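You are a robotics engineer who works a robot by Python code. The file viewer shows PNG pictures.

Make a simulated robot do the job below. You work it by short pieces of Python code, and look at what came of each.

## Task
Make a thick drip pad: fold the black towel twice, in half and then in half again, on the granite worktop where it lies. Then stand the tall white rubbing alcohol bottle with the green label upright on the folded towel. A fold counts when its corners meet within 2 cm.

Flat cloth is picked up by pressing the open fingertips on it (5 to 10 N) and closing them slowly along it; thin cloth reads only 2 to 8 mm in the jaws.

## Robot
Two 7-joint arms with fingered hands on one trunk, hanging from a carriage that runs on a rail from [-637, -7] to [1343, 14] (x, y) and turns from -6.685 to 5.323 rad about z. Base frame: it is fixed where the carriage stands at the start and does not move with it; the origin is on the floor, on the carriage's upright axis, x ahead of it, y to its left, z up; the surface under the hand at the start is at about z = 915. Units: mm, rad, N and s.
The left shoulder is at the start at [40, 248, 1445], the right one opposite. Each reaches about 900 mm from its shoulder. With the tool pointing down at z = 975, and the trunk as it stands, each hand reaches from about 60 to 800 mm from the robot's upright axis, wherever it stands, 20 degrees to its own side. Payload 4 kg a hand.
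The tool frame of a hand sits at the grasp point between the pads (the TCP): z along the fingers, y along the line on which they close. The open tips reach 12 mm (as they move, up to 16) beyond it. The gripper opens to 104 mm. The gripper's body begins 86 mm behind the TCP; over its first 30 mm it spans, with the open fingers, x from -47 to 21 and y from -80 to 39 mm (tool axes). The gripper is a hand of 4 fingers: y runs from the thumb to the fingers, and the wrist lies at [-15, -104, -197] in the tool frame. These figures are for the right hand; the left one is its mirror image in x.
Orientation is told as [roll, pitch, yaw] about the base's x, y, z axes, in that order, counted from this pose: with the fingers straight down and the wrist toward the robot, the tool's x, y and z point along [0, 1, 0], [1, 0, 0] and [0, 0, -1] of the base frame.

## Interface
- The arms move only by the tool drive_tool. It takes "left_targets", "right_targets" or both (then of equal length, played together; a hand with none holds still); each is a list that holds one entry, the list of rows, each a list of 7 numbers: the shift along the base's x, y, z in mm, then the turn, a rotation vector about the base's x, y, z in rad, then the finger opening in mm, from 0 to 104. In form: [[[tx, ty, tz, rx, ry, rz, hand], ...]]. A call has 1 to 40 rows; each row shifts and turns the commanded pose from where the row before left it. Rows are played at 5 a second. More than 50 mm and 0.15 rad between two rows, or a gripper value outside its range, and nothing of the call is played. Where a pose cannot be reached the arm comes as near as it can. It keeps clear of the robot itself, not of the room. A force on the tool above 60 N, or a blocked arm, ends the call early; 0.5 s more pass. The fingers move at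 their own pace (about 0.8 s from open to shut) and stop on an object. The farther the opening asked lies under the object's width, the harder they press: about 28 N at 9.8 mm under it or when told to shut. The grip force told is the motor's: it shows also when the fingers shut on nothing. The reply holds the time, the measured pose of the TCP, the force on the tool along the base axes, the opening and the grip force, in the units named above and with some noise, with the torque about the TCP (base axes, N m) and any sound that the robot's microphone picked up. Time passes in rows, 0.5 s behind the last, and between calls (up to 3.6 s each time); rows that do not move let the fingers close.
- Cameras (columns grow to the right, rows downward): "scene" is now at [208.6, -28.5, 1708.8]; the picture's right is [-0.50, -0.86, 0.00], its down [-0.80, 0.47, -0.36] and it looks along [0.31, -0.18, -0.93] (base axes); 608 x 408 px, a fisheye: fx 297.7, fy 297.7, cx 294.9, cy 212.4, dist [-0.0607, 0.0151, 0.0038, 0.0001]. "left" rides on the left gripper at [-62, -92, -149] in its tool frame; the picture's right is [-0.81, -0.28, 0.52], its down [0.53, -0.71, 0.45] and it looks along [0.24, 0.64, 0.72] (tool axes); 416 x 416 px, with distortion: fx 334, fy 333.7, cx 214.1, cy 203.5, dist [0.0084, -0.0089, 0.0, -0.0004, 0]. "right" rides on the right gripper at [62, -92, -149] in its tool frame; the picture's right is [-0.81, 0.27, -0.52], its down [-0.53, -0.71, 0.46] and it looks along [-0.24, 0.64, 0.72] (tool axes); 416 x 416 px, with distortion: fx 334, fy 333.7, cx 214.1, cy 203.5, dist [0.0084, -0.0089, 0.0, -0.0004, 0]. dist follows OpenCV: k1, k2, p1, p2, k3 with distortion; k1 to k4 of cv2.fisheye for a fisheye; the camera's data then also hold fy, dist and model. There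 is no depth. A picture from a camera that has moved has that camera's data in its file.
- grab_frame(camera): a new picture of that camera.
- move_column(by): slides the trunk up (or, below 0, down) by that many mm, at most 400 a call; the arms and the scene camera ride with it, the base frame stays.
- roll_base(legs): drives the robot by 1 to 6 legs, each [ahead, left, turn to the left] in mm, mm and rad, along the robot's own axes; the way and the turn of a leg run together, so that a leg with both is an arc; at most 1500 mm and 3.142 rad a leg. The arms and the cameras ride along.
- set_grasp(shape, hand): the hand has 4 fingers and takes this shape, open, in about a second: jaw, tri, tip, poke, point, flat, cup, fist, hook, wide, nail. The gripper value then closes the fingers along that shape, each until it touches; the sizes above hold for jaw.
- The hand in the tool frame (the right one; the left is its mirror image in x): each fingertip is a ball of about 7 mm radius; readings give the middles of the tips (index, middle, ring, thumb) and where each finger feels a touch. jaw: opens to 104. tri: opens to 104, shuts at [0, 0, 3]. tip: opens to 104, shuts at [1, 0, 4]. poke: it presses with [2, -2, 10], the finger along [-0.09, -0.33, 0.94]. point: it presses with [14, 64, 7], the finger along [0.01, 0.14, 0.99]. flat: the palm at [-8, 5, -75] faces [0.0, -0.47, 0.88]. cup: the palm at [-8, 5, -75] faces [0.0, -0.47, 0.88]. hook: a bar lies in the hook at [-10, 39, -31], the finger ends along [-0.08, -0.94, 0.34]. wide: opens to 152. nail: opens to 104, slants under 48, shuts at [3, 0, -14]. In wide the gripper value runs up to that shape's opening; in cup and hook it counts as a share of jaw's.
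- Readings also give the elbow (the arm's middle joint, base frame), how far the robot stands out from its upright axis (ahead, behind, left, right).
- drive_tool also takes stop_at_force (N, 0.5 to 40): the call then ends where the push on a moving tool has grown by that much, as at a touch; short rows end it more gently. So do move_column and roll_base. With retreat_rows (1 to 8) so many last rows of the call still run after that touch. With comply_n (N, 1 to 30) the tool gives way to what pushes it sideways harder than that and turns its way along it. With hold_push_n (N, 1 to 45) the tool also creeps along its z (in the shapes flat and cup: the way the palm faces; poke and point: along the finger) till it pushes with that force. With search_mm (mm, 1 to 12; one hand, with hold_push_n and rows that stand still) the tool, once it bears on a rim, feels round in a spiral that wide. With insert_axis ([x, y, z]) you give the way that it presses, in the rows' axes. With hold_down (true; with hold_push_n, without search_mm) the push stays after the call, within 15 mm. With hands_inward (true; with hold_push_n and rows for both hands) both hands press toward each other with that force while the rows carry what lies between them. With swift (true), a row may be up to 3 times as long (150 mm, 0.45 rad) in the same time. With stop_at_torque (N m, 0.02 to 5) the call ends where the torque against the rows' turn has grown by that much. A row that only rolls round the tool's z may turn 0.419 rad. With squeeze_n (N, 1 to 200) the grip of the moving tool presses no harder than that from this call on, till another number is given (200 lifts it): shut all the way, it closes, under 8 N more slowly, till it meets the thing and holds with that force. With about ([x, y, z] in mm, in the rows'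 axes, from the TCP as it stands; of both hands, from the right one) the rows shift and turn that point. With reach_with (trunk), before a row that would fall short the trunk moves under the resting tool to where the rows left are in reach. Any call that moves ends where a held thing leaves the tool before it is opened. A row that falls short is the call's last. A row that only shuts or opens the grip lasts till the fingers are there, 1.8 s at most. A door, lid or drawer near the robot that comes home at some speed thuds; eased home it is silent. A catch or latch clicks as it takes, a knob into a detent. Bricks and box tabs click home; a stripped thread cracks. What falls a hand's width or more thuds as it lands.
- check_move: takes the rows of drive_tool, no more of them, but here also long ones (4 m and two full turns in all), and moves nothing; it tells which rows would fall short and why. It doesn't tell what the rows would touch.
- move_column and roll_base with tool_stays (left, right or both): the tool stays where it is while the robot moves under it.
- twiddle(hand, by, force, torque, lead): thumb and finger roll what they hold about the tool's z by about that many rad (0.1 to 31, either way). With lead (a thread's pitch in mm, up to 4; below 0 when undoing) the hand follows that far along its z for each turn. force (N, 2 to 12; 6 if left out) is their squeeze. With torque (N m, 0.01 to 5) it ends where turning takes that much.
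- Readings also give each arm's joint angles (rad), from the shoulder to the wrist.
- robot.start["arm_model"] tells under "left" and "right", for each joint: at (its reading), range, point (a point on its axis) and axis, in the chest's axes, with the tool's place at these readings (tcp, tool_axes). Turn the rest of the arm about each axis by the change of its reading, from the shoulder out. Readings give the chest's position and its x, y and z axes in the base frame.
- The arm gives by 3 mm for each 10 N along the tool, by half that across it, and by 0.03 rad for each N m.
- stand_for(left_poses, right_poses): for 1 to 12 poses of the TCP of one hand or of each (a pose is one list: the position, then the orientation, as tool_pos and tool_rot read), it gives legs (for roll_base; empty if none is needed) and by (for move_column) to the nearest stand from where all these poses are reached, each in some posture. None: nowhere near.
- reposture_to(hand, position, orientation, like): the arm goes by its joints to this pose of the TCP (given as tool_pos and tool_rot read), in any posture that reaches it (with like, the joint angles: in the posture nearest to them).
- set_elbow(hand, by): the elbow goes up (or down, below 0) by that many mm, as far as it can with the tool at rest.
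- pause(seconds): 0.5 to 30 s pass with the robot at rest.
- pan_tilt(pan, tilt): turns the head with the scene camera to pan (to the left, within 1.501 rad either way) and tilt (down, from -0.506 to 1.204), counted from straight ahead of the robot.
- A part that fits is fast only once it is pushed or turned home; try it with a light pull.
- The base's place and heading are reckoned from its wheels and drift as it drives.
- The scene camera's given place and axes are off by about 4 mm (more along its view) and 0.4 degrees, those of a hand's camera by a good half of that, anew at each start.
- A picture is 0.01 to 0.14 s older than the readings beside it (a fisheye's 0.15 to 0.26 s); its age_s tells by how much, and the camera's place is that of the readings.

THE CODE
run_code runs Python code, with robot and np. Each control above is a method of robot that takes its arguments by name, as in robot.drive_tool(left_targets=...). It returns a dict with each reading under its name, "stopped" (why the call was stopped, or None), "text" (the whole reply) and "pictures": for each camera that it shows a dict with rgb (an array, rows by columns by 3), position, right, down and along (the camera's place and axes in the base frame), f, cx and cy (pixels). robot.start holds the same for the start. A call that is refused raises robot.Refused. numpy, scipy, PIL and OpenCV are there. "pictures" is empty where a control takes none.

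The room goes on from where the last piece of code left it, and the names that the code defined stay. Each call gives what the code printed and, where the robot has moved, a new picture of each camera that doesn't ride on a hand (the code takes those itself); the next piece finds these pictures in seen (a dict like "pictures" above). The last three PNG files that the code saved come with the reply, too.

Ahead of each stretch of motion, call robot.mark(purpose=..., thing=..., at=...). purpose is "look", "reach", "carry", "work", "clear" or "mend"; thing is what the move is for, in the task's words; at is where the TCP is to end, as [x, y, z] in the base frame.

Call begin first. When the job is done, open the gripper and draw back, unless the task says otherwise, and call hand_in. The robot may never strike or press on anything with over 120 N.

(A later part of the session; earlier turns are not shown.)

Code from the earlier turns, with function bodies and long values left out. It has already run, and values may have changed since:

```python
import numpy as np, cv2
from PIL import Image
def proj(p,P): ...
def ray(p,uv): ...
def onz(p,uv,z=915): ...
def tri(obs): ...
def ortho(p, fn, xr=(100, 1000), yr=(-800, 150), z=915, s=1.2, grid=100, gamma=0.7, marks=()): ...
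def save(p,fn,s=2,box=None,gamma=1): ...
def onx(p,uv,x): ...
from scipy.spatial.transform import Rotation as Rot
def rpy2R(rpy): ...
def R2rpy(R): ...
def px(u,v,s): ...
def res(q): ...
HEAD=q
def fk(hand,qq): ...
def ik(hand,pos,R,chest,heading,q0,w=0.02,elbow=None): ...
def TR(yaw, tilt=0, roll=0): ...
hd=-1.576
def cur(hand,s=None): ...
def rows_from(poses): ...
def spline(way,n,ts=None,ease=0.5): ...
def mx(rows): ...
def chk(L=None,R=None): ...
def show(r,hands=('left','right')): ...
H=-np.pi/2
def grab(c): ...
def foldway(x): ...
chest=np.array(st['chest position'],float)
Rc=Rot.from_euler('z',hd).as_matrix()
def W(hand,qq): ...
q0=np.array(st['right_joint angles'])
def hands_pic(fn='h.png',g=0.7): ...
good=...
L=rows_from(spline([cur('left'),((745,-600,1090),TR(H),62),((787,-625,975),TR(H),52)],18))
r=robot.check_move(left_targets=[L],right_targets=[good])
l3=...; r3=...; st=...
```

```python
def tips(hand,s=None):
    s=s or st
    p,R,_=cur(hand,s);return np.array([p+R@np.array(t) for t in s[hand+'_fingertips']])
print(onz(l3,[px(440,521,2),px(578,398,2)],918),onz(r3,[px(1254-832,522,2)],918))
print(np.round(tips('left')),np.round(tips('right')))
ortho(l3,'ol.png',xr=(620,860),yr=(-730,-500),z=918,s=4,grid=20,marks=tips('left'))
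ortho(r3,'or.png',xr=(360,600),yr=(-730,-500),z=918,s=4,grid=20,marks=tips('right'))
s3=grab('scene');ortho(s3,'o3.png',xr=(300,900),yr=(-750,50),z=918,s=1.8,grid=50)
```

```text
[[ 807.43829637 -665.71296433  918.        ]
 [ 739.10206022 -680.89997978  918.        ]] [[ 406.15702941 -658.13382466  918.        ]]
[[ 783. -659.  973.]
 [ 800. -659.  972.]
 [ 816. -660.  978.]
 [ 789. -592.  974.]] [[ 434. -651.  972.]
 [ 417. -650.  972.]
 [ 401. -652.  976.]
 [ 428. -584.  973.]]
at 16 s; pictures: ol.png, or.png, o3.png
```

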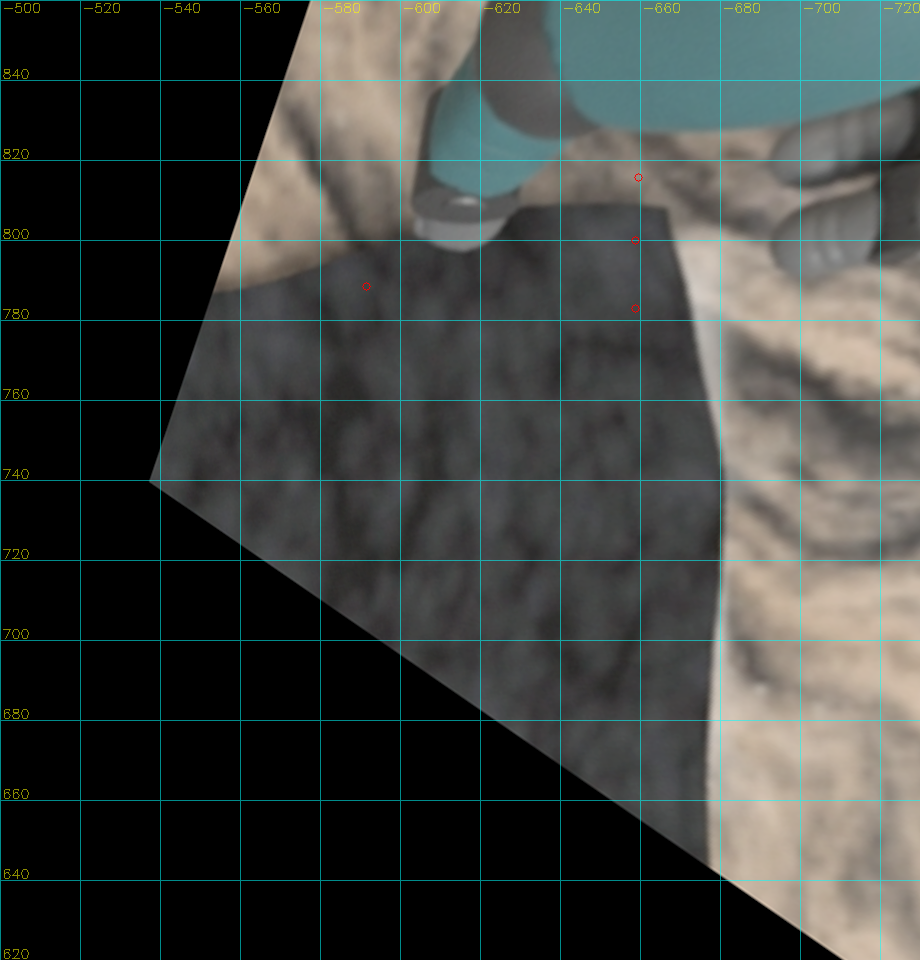

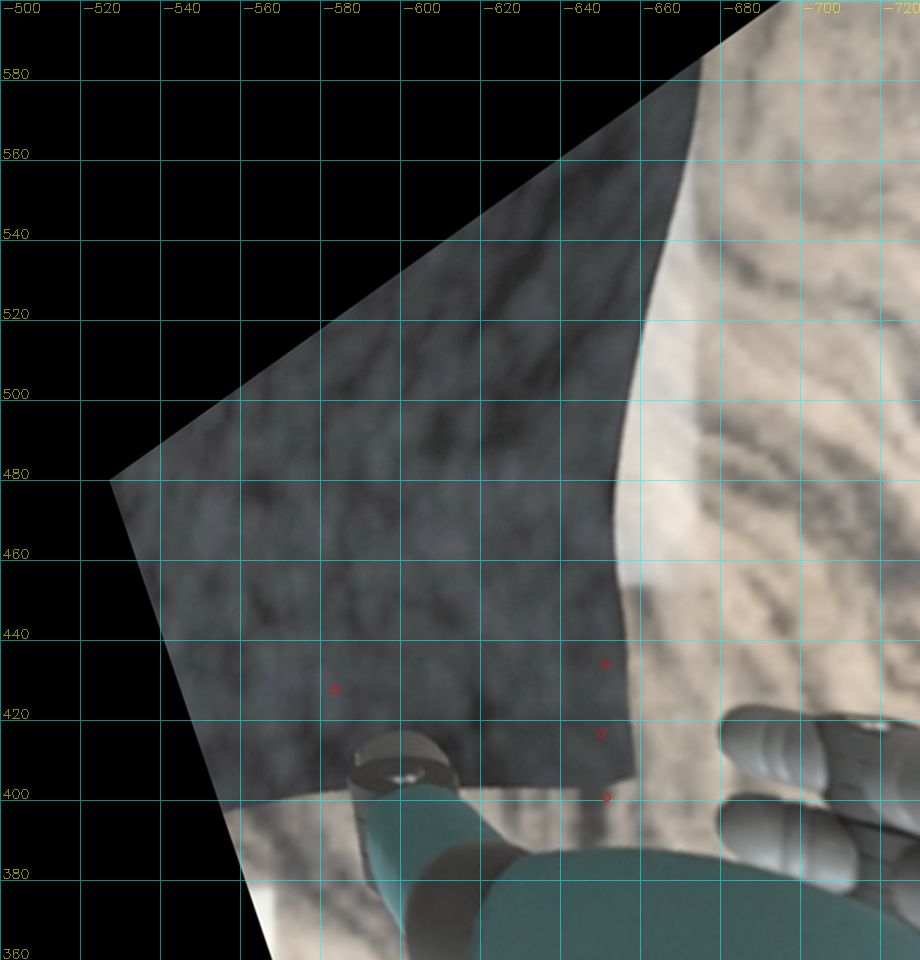

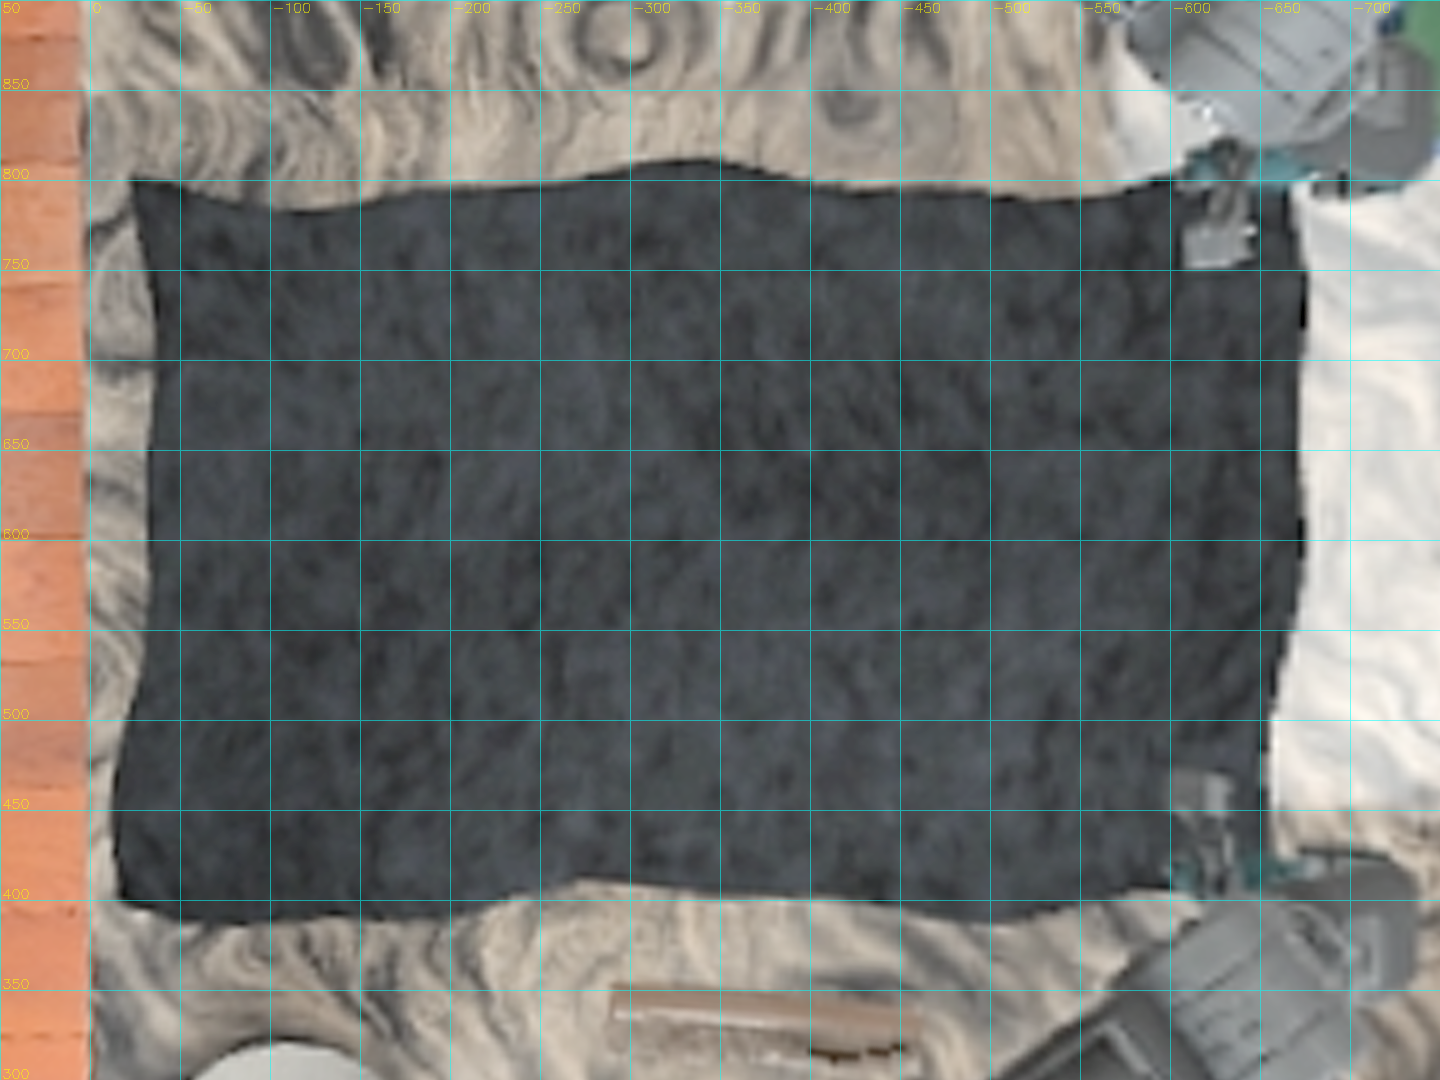

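```python
def drive(L=None,R=None,**kw):
    global st
    if L is not None: kw['left_targets']=[L]
    if R is not None: kw['right_targets']=[R]
    st=robot.drive_tool(**kw);return st
robot.mark(purpose="reach",thing="black towel, far corners",at=[783,-628,928])
L=rows_from(spline([cur('left'),((783,-628,935),TR(H),52)],4))
R=rows_from(spline([cur('right'),((428,-616,935),TR(H),52)],4))
drive(L,R)
print(st['left_tool_pos'],st['right_tool_pos'],st['left_wrist_force'],st['right_wrist_force'])
z=[[0,0,0,0,0,0,52]]*6
drive(z,z,hold_push_n=7);show(st)
l4,r4=hands_pic()
```

```text
[781.2, -627.3, 934.9] [428.9, -615.0, 935.7] [-0.6, 0.2, -0.2] [-0.1, -0.4, -0.2]
t 18.3 stopped None
left_tool_pos: [780.1, -630.1, 929.4]
left_tool_rot: [-0.002, -0.004, -1.573]
left_wrist_force: [-0.1, 2.0, 7.6]
left_mean force: [-0.02, 1.01, 4.08]
left_moment: [-0.13, -0.03, -0.04]
left_opening: 51.5
left_grasp_force: 0.0
left_fingertips: [[-6.1, 33.0, 4.0], [10.9, 32.5, 3.5], [27.2, 33.9, -0.7], [-0.4, -34.2, 2.4]]
left_joint angles: [0.604, 0.26, -0.902, 0.829, 0.218, -0.607, 0.745]
left_elbow: [912.4, -234.0, 1289.0]
right_tool_pos: [430.0, -617.8, 928.2]
right_tool_rot: [-0.005, -0.003, -1.576]
right_wrist_force: [-0.6, 1.8, 7.1]
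right_mean force: [-0.25, 1.0, 3.82]
right_moment: [-0.03, 0.03, -0.06]
right_opening: 51.9
right_grasp_force: 0.0
right_fingertips: [[5.9, 32.7, 4.3], [-11.2, 31.5, 4.4], [-27.2, 34.2, 0.0], [-0.4, -35.5, 2.8]]
right_joint angles: [0.546, 0.251, -0.824, 0.894, 0.15, -0.648, 0.724]
right_elbow: [295.1, -215.5, 1279.5]
left joints allow a turn about the tool's z of: [0.349, -0.873]
right joints allow a turn about the tool's z of: [0.873, -0.349]
trunk travel left (down, up): [-662.0, 101.0]
robot x, y, heading: [605.9, 6.5, -1.578]
chest position: [605.5, 5.8, 1540.3]
at 18 s; pictures: scene, h.png
```

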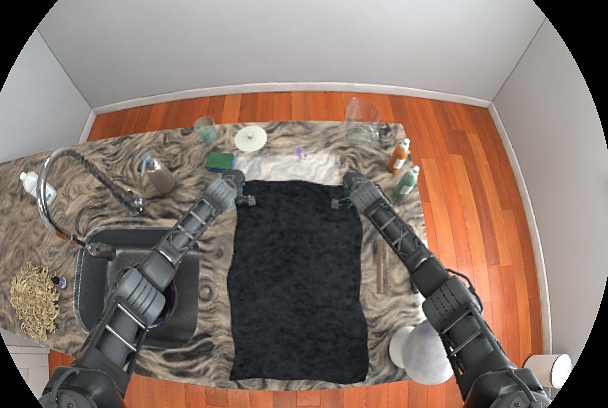

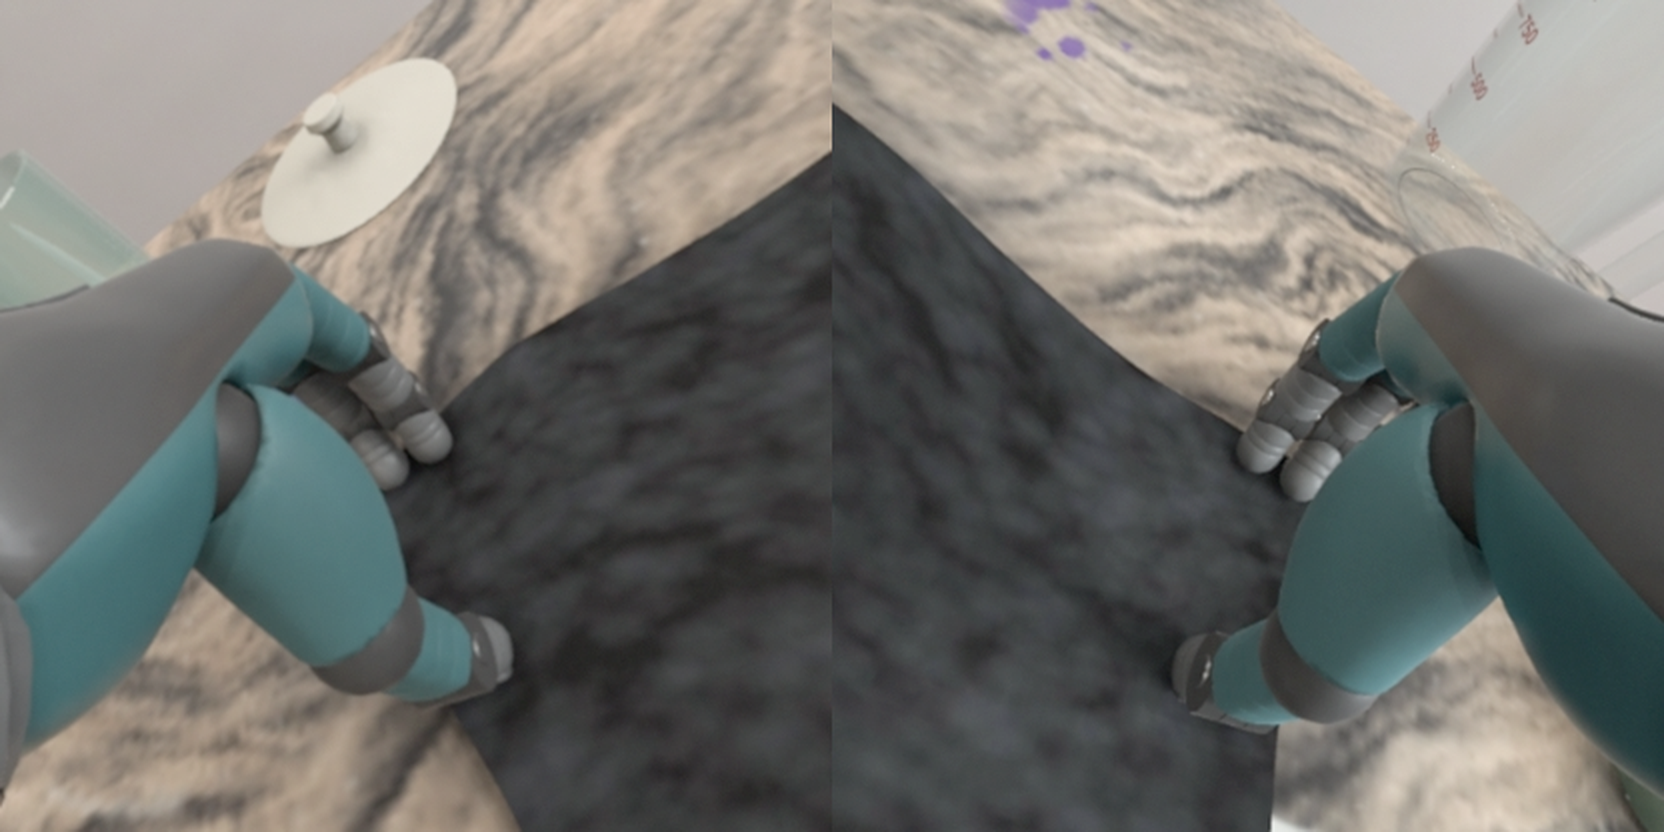

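```python
robot.mark(purpose="reach",thing="black towel, pinch the far corners",at=[780,-630,929])
z=[[0,0,0,0,0,0,o] for o in (46,40,34,28,22,16,10,4,0,0,0)]
drive(z,z,hold_push_n=7);show(st)
l5,r5=hands_pic(g=0.55)
```

```text
t 22.8 stopped None
left_tool_pos: [782.2, -630.5, 926.7]
left_tool_rot: [-0.002, -0.006, -1.573]
left_wrist_force: [-1.4, 0.4, 8.2]
left_mean force: [-0.24, -0.15, 6.49]
left_moment: [-0.04, 0.05, -0.01]
left_opening: 6.3
left_grasp_force: 27.8
left_fingertips: [[-12.5, 8.4, 2.3], [10.5, 7.6, 1.2], [27.3, 6.3, 0.5], [-4.6, -5.0, 0.6]]
left_joint angles: [0.607, 0.255, -0.902, 0.817, 0.22, -0.6, 0.742]
left_elbow: [912.0, -235.5, 1287.5]
right_tool_pos: [429.1, -618.8, 927.9]
right_tool_rot: [-0.003, -0.005, -1.574]
right_wrist_force: [1.0, -0.8, 7.2]
right_mean force: [0.44, -0.12, 6.69]
right_moment: [-0.05, 0.01, 0.02]
right_opening: 8.2
right_grasp_force: 28.0
right_fingertips: [[1.0, 12.0, 3.0], [-11.5, 9.3, 2.9], [-26.6, 7.5, 0.0], [-0.9, -4.3, -0.6]]
right_joint angles: [0.548, 0.244, -0.822, 0.883, 0.148, -0.639, 0.724]
right_elbow: [300.1, -218.2, 1277.5]
left joints allow a turn about the tool's z of: [0.349, -0.873]
right joints allow a turn about the tool's z of: [0.873, -0.349]
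trunk travel left (down, up): [-662.0, 101.0]
robot x, y, heading: [605.9, 6.5, -1.578]
chest position: [605.9, 4.4, 1539.4]
at 23 s; pictures: scene, h.png
```

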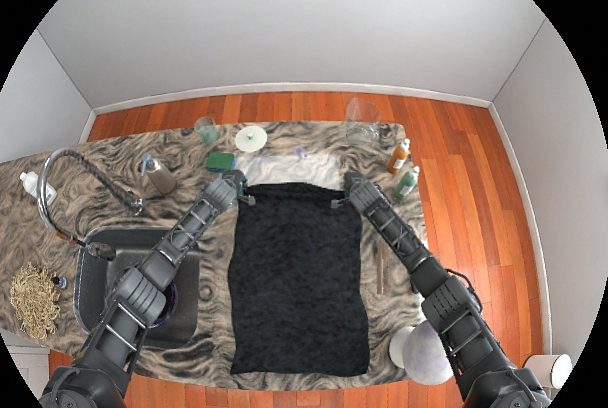

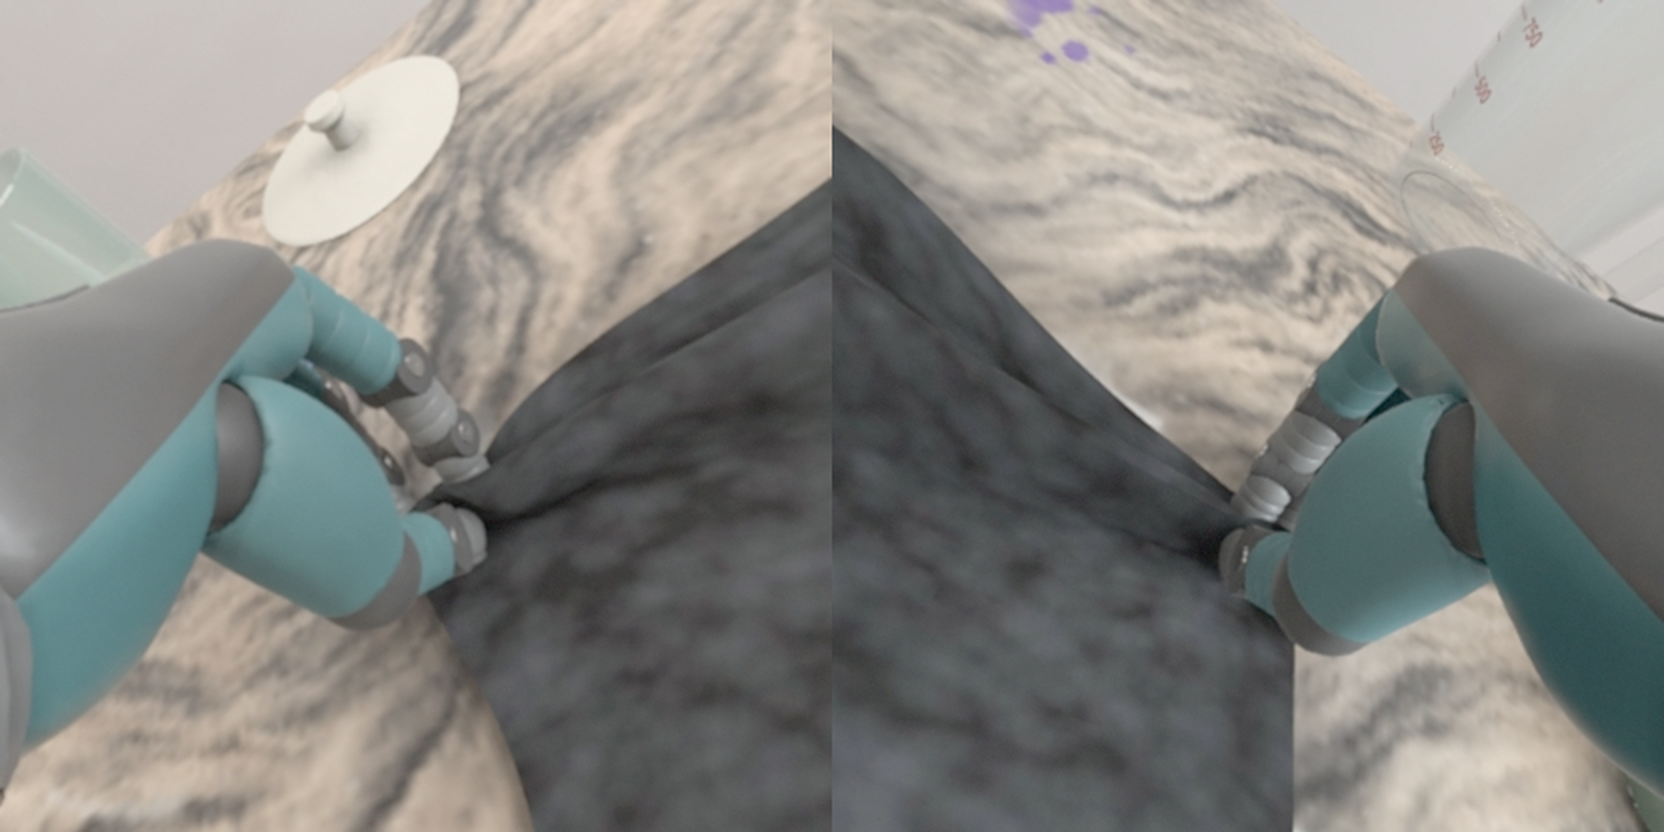

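```python
s5=grab('scene');ortho(s5,'o5.png',xr=(300,900),yr=(-750,50),z=918,s=1.8,grid=50)
robot.mark(purpose="work",thing="black towel, first fold",at=[782,-500,1070])
def fw(x0,x1,y0):
    return [((x0,y0+12,948),TR(H,0.0),0),((x0,y0+55,1000),TR(H,0.05),0),((x1,y0+130,1070),TR(H,0.15),0)]
L=rows_from(spline([cur('left')[:2]+(0,)]+fw(782,782,-630),10,ease=0.6))
R=rows_from(spline([cur('right')[:2]+(0,)]+fw(429,429,-619),10,ease=0.6))
print(mx(L),mx(R))
drive(L,R);show(st)
l6,r6=hands_pic(g=0.55)
s6=grab('scene');save(s6,'s6.png',5,(190,120,420,400),gamma=0.6)
```

```text
(np.float64(25.8), np.float64(0.025)) (np.float64(25.6), np.float64(0.025))
t 25.9 stopped None
left_tool_pos: [781.9, -497.4, 1066.6]
left_tool_rot: [0.0, -0.143, -1.573]
left_wrist_force: [-0.6, -0.2, 0.0]
left_moment: [0.02, 0.02, -0.02]
left_opening: 2.5
left_grasp_force: 28.0
left_fingertips: [[-4.5, 10.8, 4.0], [11.1, 7.8, 2.4], [26.4, 4.3, 0.2], [-1.3, -4.5, 1.3]]
left_joint angles: [0.216, 0.686, -0.801, 1.894, -0.023, -1.035, 1.018]
left_elbow: [1040.2, -115.1, 1287.1]
right_tool_pos: [428.1, -484.1, 1065.2]
right_tool_rot: [0.002, -0.139, -1.574]
right_wrist_force: [0.8, -0.9, -0.9]
right_moment: [0.02, -0.02, 0.01]
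right_opening: 2.6
right_grasp_force: 28.2
right_fingertips: [[5.8, 12.5, 4.0], [-12.7, 7.3, 2.6], [-28.1, 4.2, 0.0], [2.2, -2.1, 1.2]]
right_joint angles: [0.136, 0.641, -0.726, 1.918, -0.051, -1.04, 0.951]
right_elbow: [178.7, -92.8, 1273.4]
left joints allow a turn about the tool's z of: [4.014, -1.92]
right joints allow a turn about the tool's z of: [1.92, -4.189]
trunk travel left (down, up): [-662.0, 101.0]
robot x, y, heading: [605.9, 6.5, -1.578]
chest position: [604.4, 6.5, 1539.7]
at 27 s; pictures: scene, o5.png, h.png, s6.png
```

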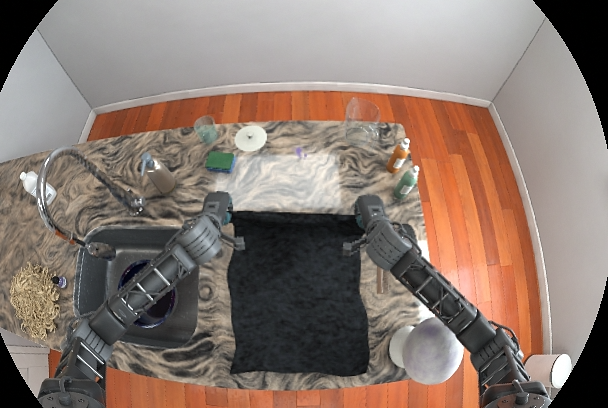

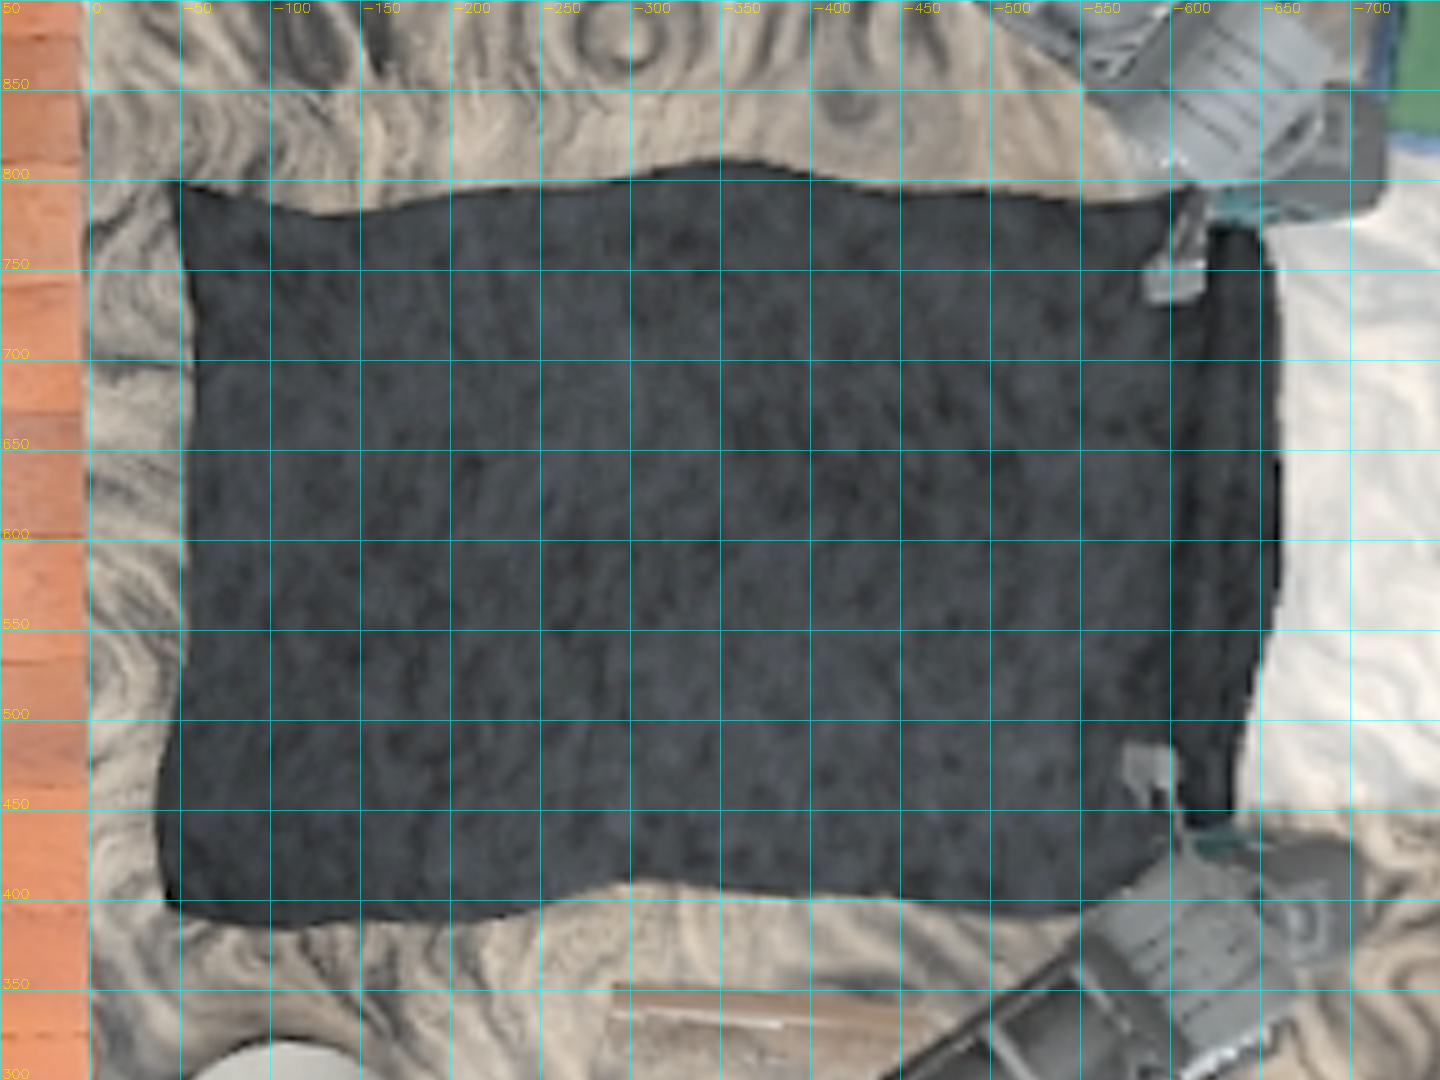

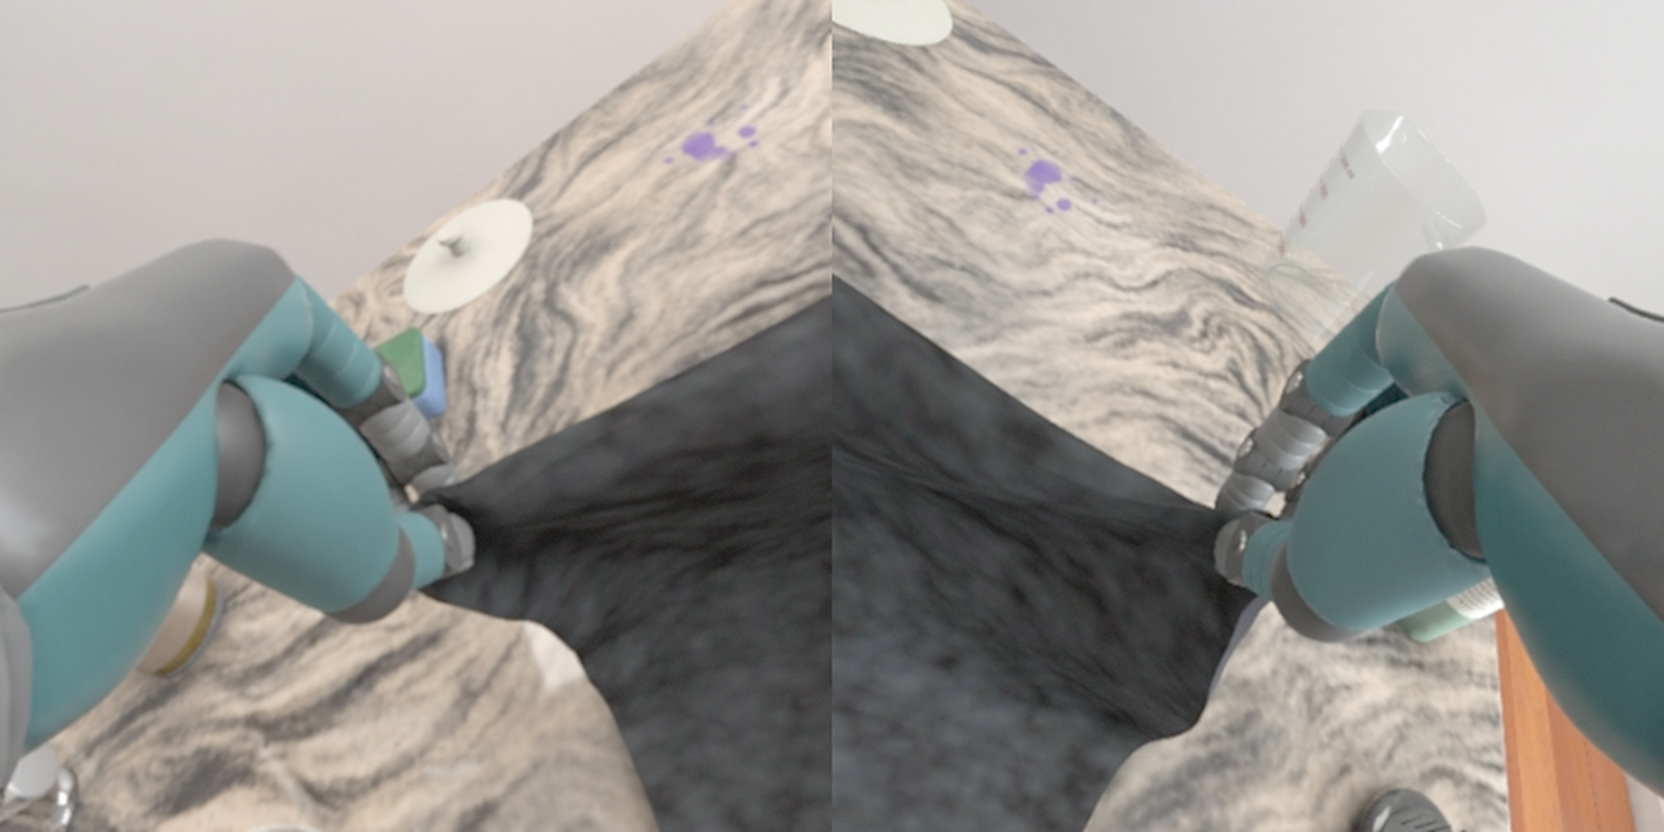

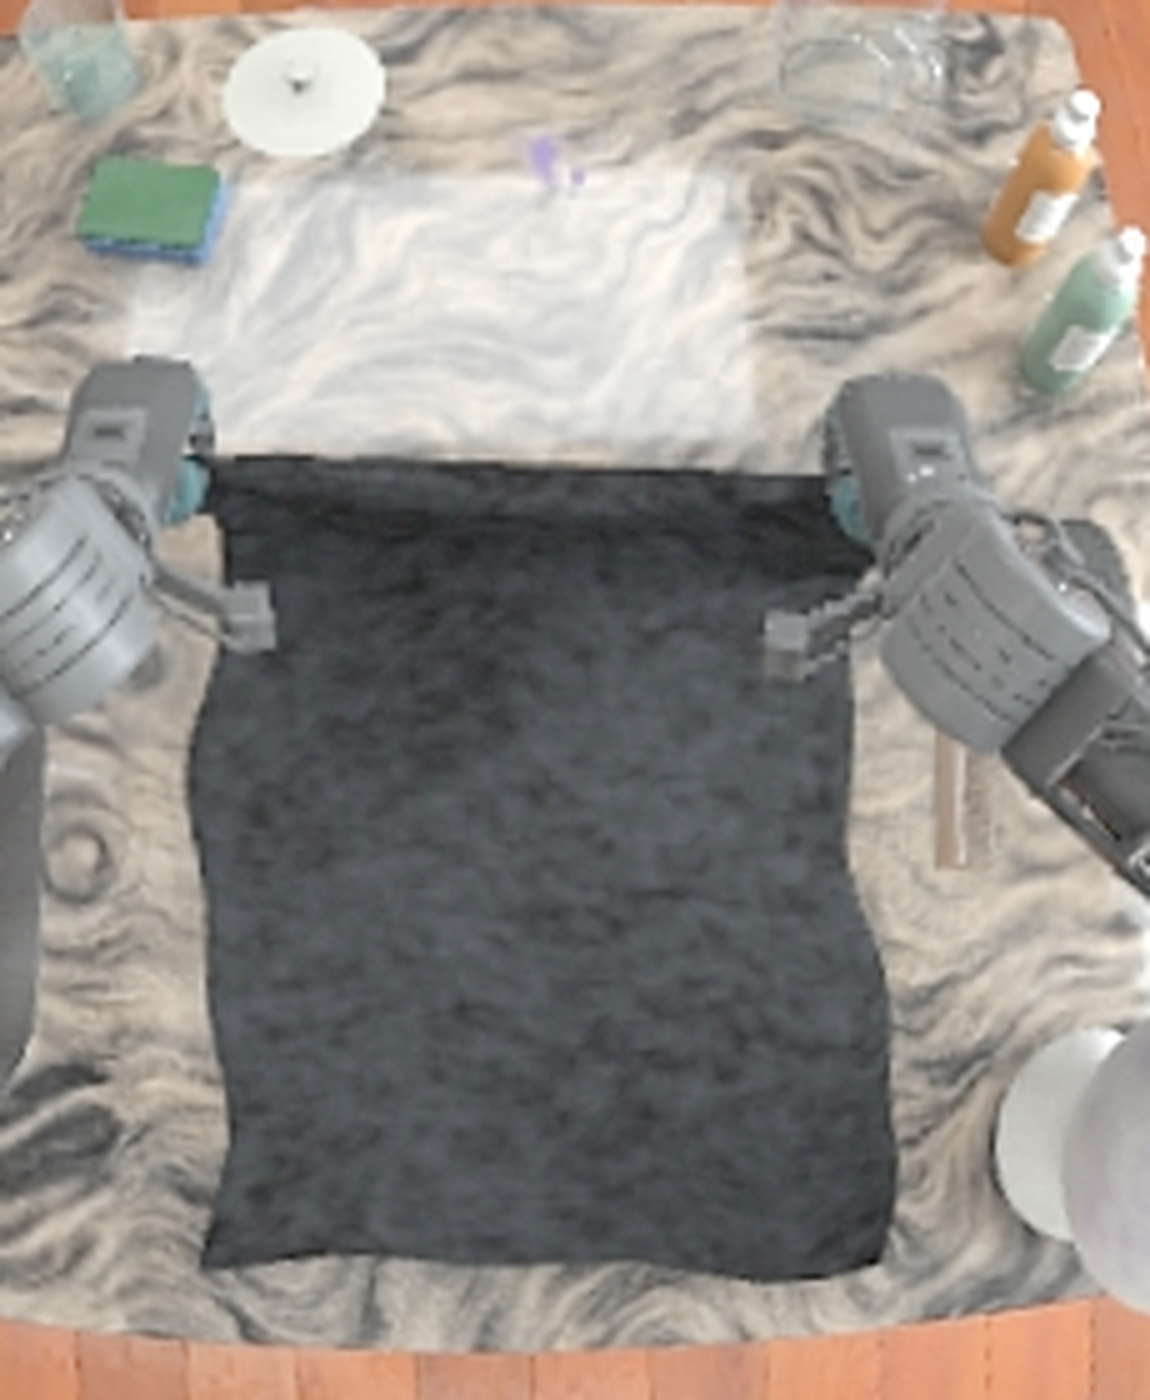

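```python
def head_clear(a,b):
    P=a[None]+(b-a)[None]*np.linspace(0,1,30)[:,None]
    d=P-HEAD[:3];n=np.linalg.norm(d,axis=1);k=np.linalg.norm(d/HEAD[3:],axis=1)
    return (n-n/k).min()
for up in (0,70):
    chest=np.array(st['chest position'],float)+[0,0,up]
    qq=np.array(st['right_joint angles']);print('up',up)
    for (y,z,t) in [(-484,1065+up,0.14),(-440,1110+up/2,0.2),(-390,1130+up/3,0.27),(-340,1130,0.35),(-290,1110,0.42),(-240,1080,0.5),(-190,1045,0.55),(-140,1005,0.6),(-90,965,0.6),(-50,940,0.6)]:
        qq,e,er,el,wr=ik('right',(428,y,z),TR(H,t),chest,hd,qq,w=0.02)
        print(y,round(z),np.round(qq,2),round(e,1),np.round(el),np.round(wr),round(head_clear(el,wr)))
a=np.hstack([l6['rgb'][200:340,170:310],r6['rgb'][200:340,130:270]]);Image.fromarray((255*(a/255.)**0.5).astype(np.uint8)).resize((1680,840),Image.LANCZOS).save('z.png')
```

```text
up 0
-484 1065 [ 0.14  0.64 -0.73  1.92 -0.05 -1.04  0.95] 0.0 [ 178.  -91. 1273.] [ 413. -353. 1246.] 75
-440 1110 [ 0.02  0.73 -0.7   2.16 -0.14 -1.12  1.01] 0.0 [ 154.  -59. 1286.] [ 413. -298. 1283.] 88
-390 1130 [-0.14  0.81 -0.69  2.32 -0.31 -1.13  1.12] 0.0 [ 134.  -21. 1301.] [ 413. -237. 1292.] 97
-340 1130 [-0.32  0.87 -0.72  2.4  -0.59 -1.09  1.28] 0.0 [ 120.   19. 1320.] [ 413. -174. 1279.] 101
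-290 1110 [-0.48  0.91 -0.79  2.38 -0.92 -1.06  1.49] 0.0 [ 114.   49. 1338.] [ 413. -114. 1248.] 95
-240 1080 [-0.57  0.91 -0.9   2.27 -1.26 -1.09  1.73] 0.0 [ 115.   70. 1346.] [ 413.  -54. 1203.] 89
-190 1045 [-0.61  0.87 -0.99  2.11 -1.5  -1.15  1.93] 0.0 [ 124.   86. 1343.] [ 413.    2. 1159.] 97
-140 1005 [-0.62  0.8  -1.07  1.9  -1.68 -1.24  2.11] 0.0 [ 143.  100. 1332.] [ 413.   58. 1109.] 118
-90 965 [-0.63  0.72 -1.13  1.69 -1.78 -1.31  2.24] 0.0 [ 164.  113. 1319.] [ 413.  108. 1069.] 146
-50 940 [-0.63  0.65 -1.17  1.53 -1.83 -1.37  2.33] 0.0 [ 183.  122. 1311.] [ 413.  148. 1044.] 168
up 70
-484 1135 [ 0.14  0.64 -0.73  1.92 -0.05 -1.04  0.95] 0.0 [ 178.  -91. 1343.] [ 413. -353. 1316.] 142
-440 1145 [-0.    0.7  -0.72  2.07 -0.2  -1.04  1.04] 0.0 [ 161.  -53. 1349.] [ 413. -298. 1318.] 140
-390 1153 [-0.17  0.77 -0.71  2.2  -0.4  -1.02  1.17] 0.0 [ 146.  -11. 1362.] [ 413. -237. 1316.] 140
-340 1130 [-0.35  0.79 -0.75  2.19 -0.73 -0.95  1.37] 0.0 [ 141.   31. 1373.] [ 413. -174. 1279.] 122
-290 1110 [-0.47  0.8  -0.8   2.15 -1.04 -0.94  1.61] 0.0 [ 138.   60. 1385.] [ 413. -114. 1248.] 110
-240 1080 [-0.53  0.79 -0.9   2.02 -1.36 -1.    1.87] 0.0 [ 143.   77. 1389.] [ 413.  -54. 1203.] 99
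-190 1045 [-0.55  0.75 -0.99  1.85 -1.58 -1.09  2.07] 0.0 [ 155.   88. 1383.] [ 413.    2. 1159.] 106
-140 1005 [-0.55  0.66 -1.07  1.62 -1.74 -1.2   2.26] 0.0 [ 178.   98. 1369.] [ 413.   58. 1109.] 126
-90 965 [-0.54  0.56 -1.13  1.38 -1.82 -1.29  2.4 ] 0.0 [ 207.  106. 1355.] [ 413.  108. 1069.] 152
-50 940 [-0.54  0.48 -1.17  1.18 -1.87 -1.36  2.51] 0.0 [ 233.  112. 1345.] [ 413.  148. 1044.] 174
at 27 s; pictures: z.png
```

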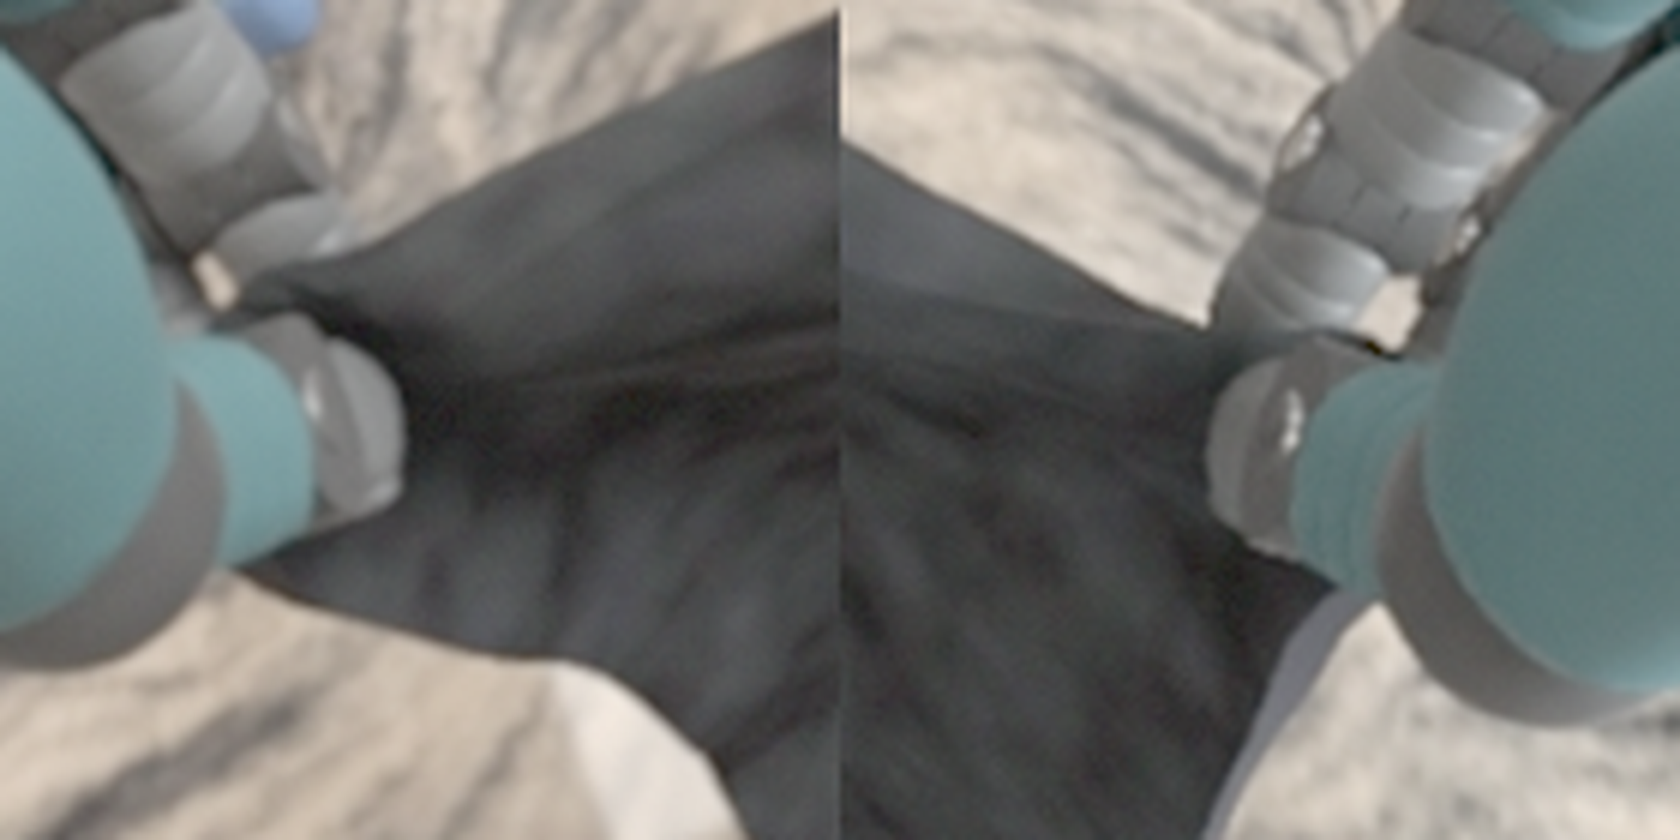

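```python
robot.mark(purpose="work",thing="black towel, first fold",at=[779,-290,1112])
def w2(x0,x1,dy): return [((x0,-435+dy,1110),TR(H,0.2),0),((x0,-365+dy*0.7,1130),TR(H,0.3),0),((x1,-290+dy*0.5,1112),TR(H,0.42),0)]
pl=spline([cur('left')[:2]+(0,)]+w2(781,779,-8),10,ease=0.5)
pr=spline([cur('right')[:2]+(0,)]+w2(428,426,0),10,ease=0.5)
rest=lambda x:[((x,y,z),TR(H,t),0) for y,z,t in [(-240,1082,0.5),(-190,1045,0.55),(-140,1005,0.6),(-90,965,0.6),(-60,940,0.6)]]
t=robot.check_move(left_targets=[rows_from(pl+rest(776))],right_targets=[rows_from(pr+rest(422))])['text'];print(t[:300])
if t.startswith('every'):
    drive(rows_from(pl),rows_from(pr));show(st)
    l7,r7=hands_pic(g=0.55)
    s7=grab('scene');save(s7,'s7.png',4,(170,140,470,408),gamma=0.6)
```

```text
every row is in reach
left fingertips at the last pose, as now bent (base frame): [[770.0, -71.0, 943.0], [786.0, -68.0, 942.0], [802.0, -63.0, 942.0], [774.0, -57.0, 937.0]]
right fingertips at the last pose, as now bent (base frame): [[428.0, -73.0, 944.0], [411.0, -69.0, 942.0], [396.0, -64.0, 94
t 29.2 stopped None
left_tool_pos: [779.9, -295.2, 1112.3]
left_tool_rot: [-0.001, -0.422, -1.573]
left_wrist_force: [-0.3, 0.5, -0.3]
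left_moment: [0.0, 0.0, 0.0]
left_opening: 2.2
left_grasp_force: 28.2
left_fingertips: [[-4.5, 10.8, 4.0], [11.0, 7.6, 3.2], [26.8, 3.0, -0.2], [-1.3, -2.2, 0.4]]
left_joint angles: [-0.372, 0.955, -0.901, 2.382, -0.902, -1.133, 1.532]
left_elbow: [1104.6, 23.3, 1342.4]
right_tool_pos: [426.2, -290.6, 1112.8]
right_tool_rot: [0.0, -0.43, -1.568]
right_wrist_force: [0.2, -0.2, -0.2]
right_moment: [-0.01, 0.0, -0.01]
right_opening: 1.8
right_grasp_force: 28.2
right_fingertips: [[7.4, 12.4, 5.5], [-12.7, 7.3, 2.6], [-26.7, 2.5, -0.2], [2.2, -2.1, 1.2]]
right_joint angles: [-0.52, 0.894, -0.749, 2.386, -0.935, -1.037, 1.475]
right_elbow: [115.8, 59.4, 1338.1]
left joints allow a turn about the tool's z of: [5.411, -2.094]
right joints allow a turn about the tool's z of: [1.92, -1.222]
trunk travel left (down, up): [-662.0, 101.0]
robot x, y, heading: [605.9, 6.5, -1.578]
chest position: [604.5, 6.4, 1540.0]
at 30 s; pictures: scene, h.png, s7.png
```

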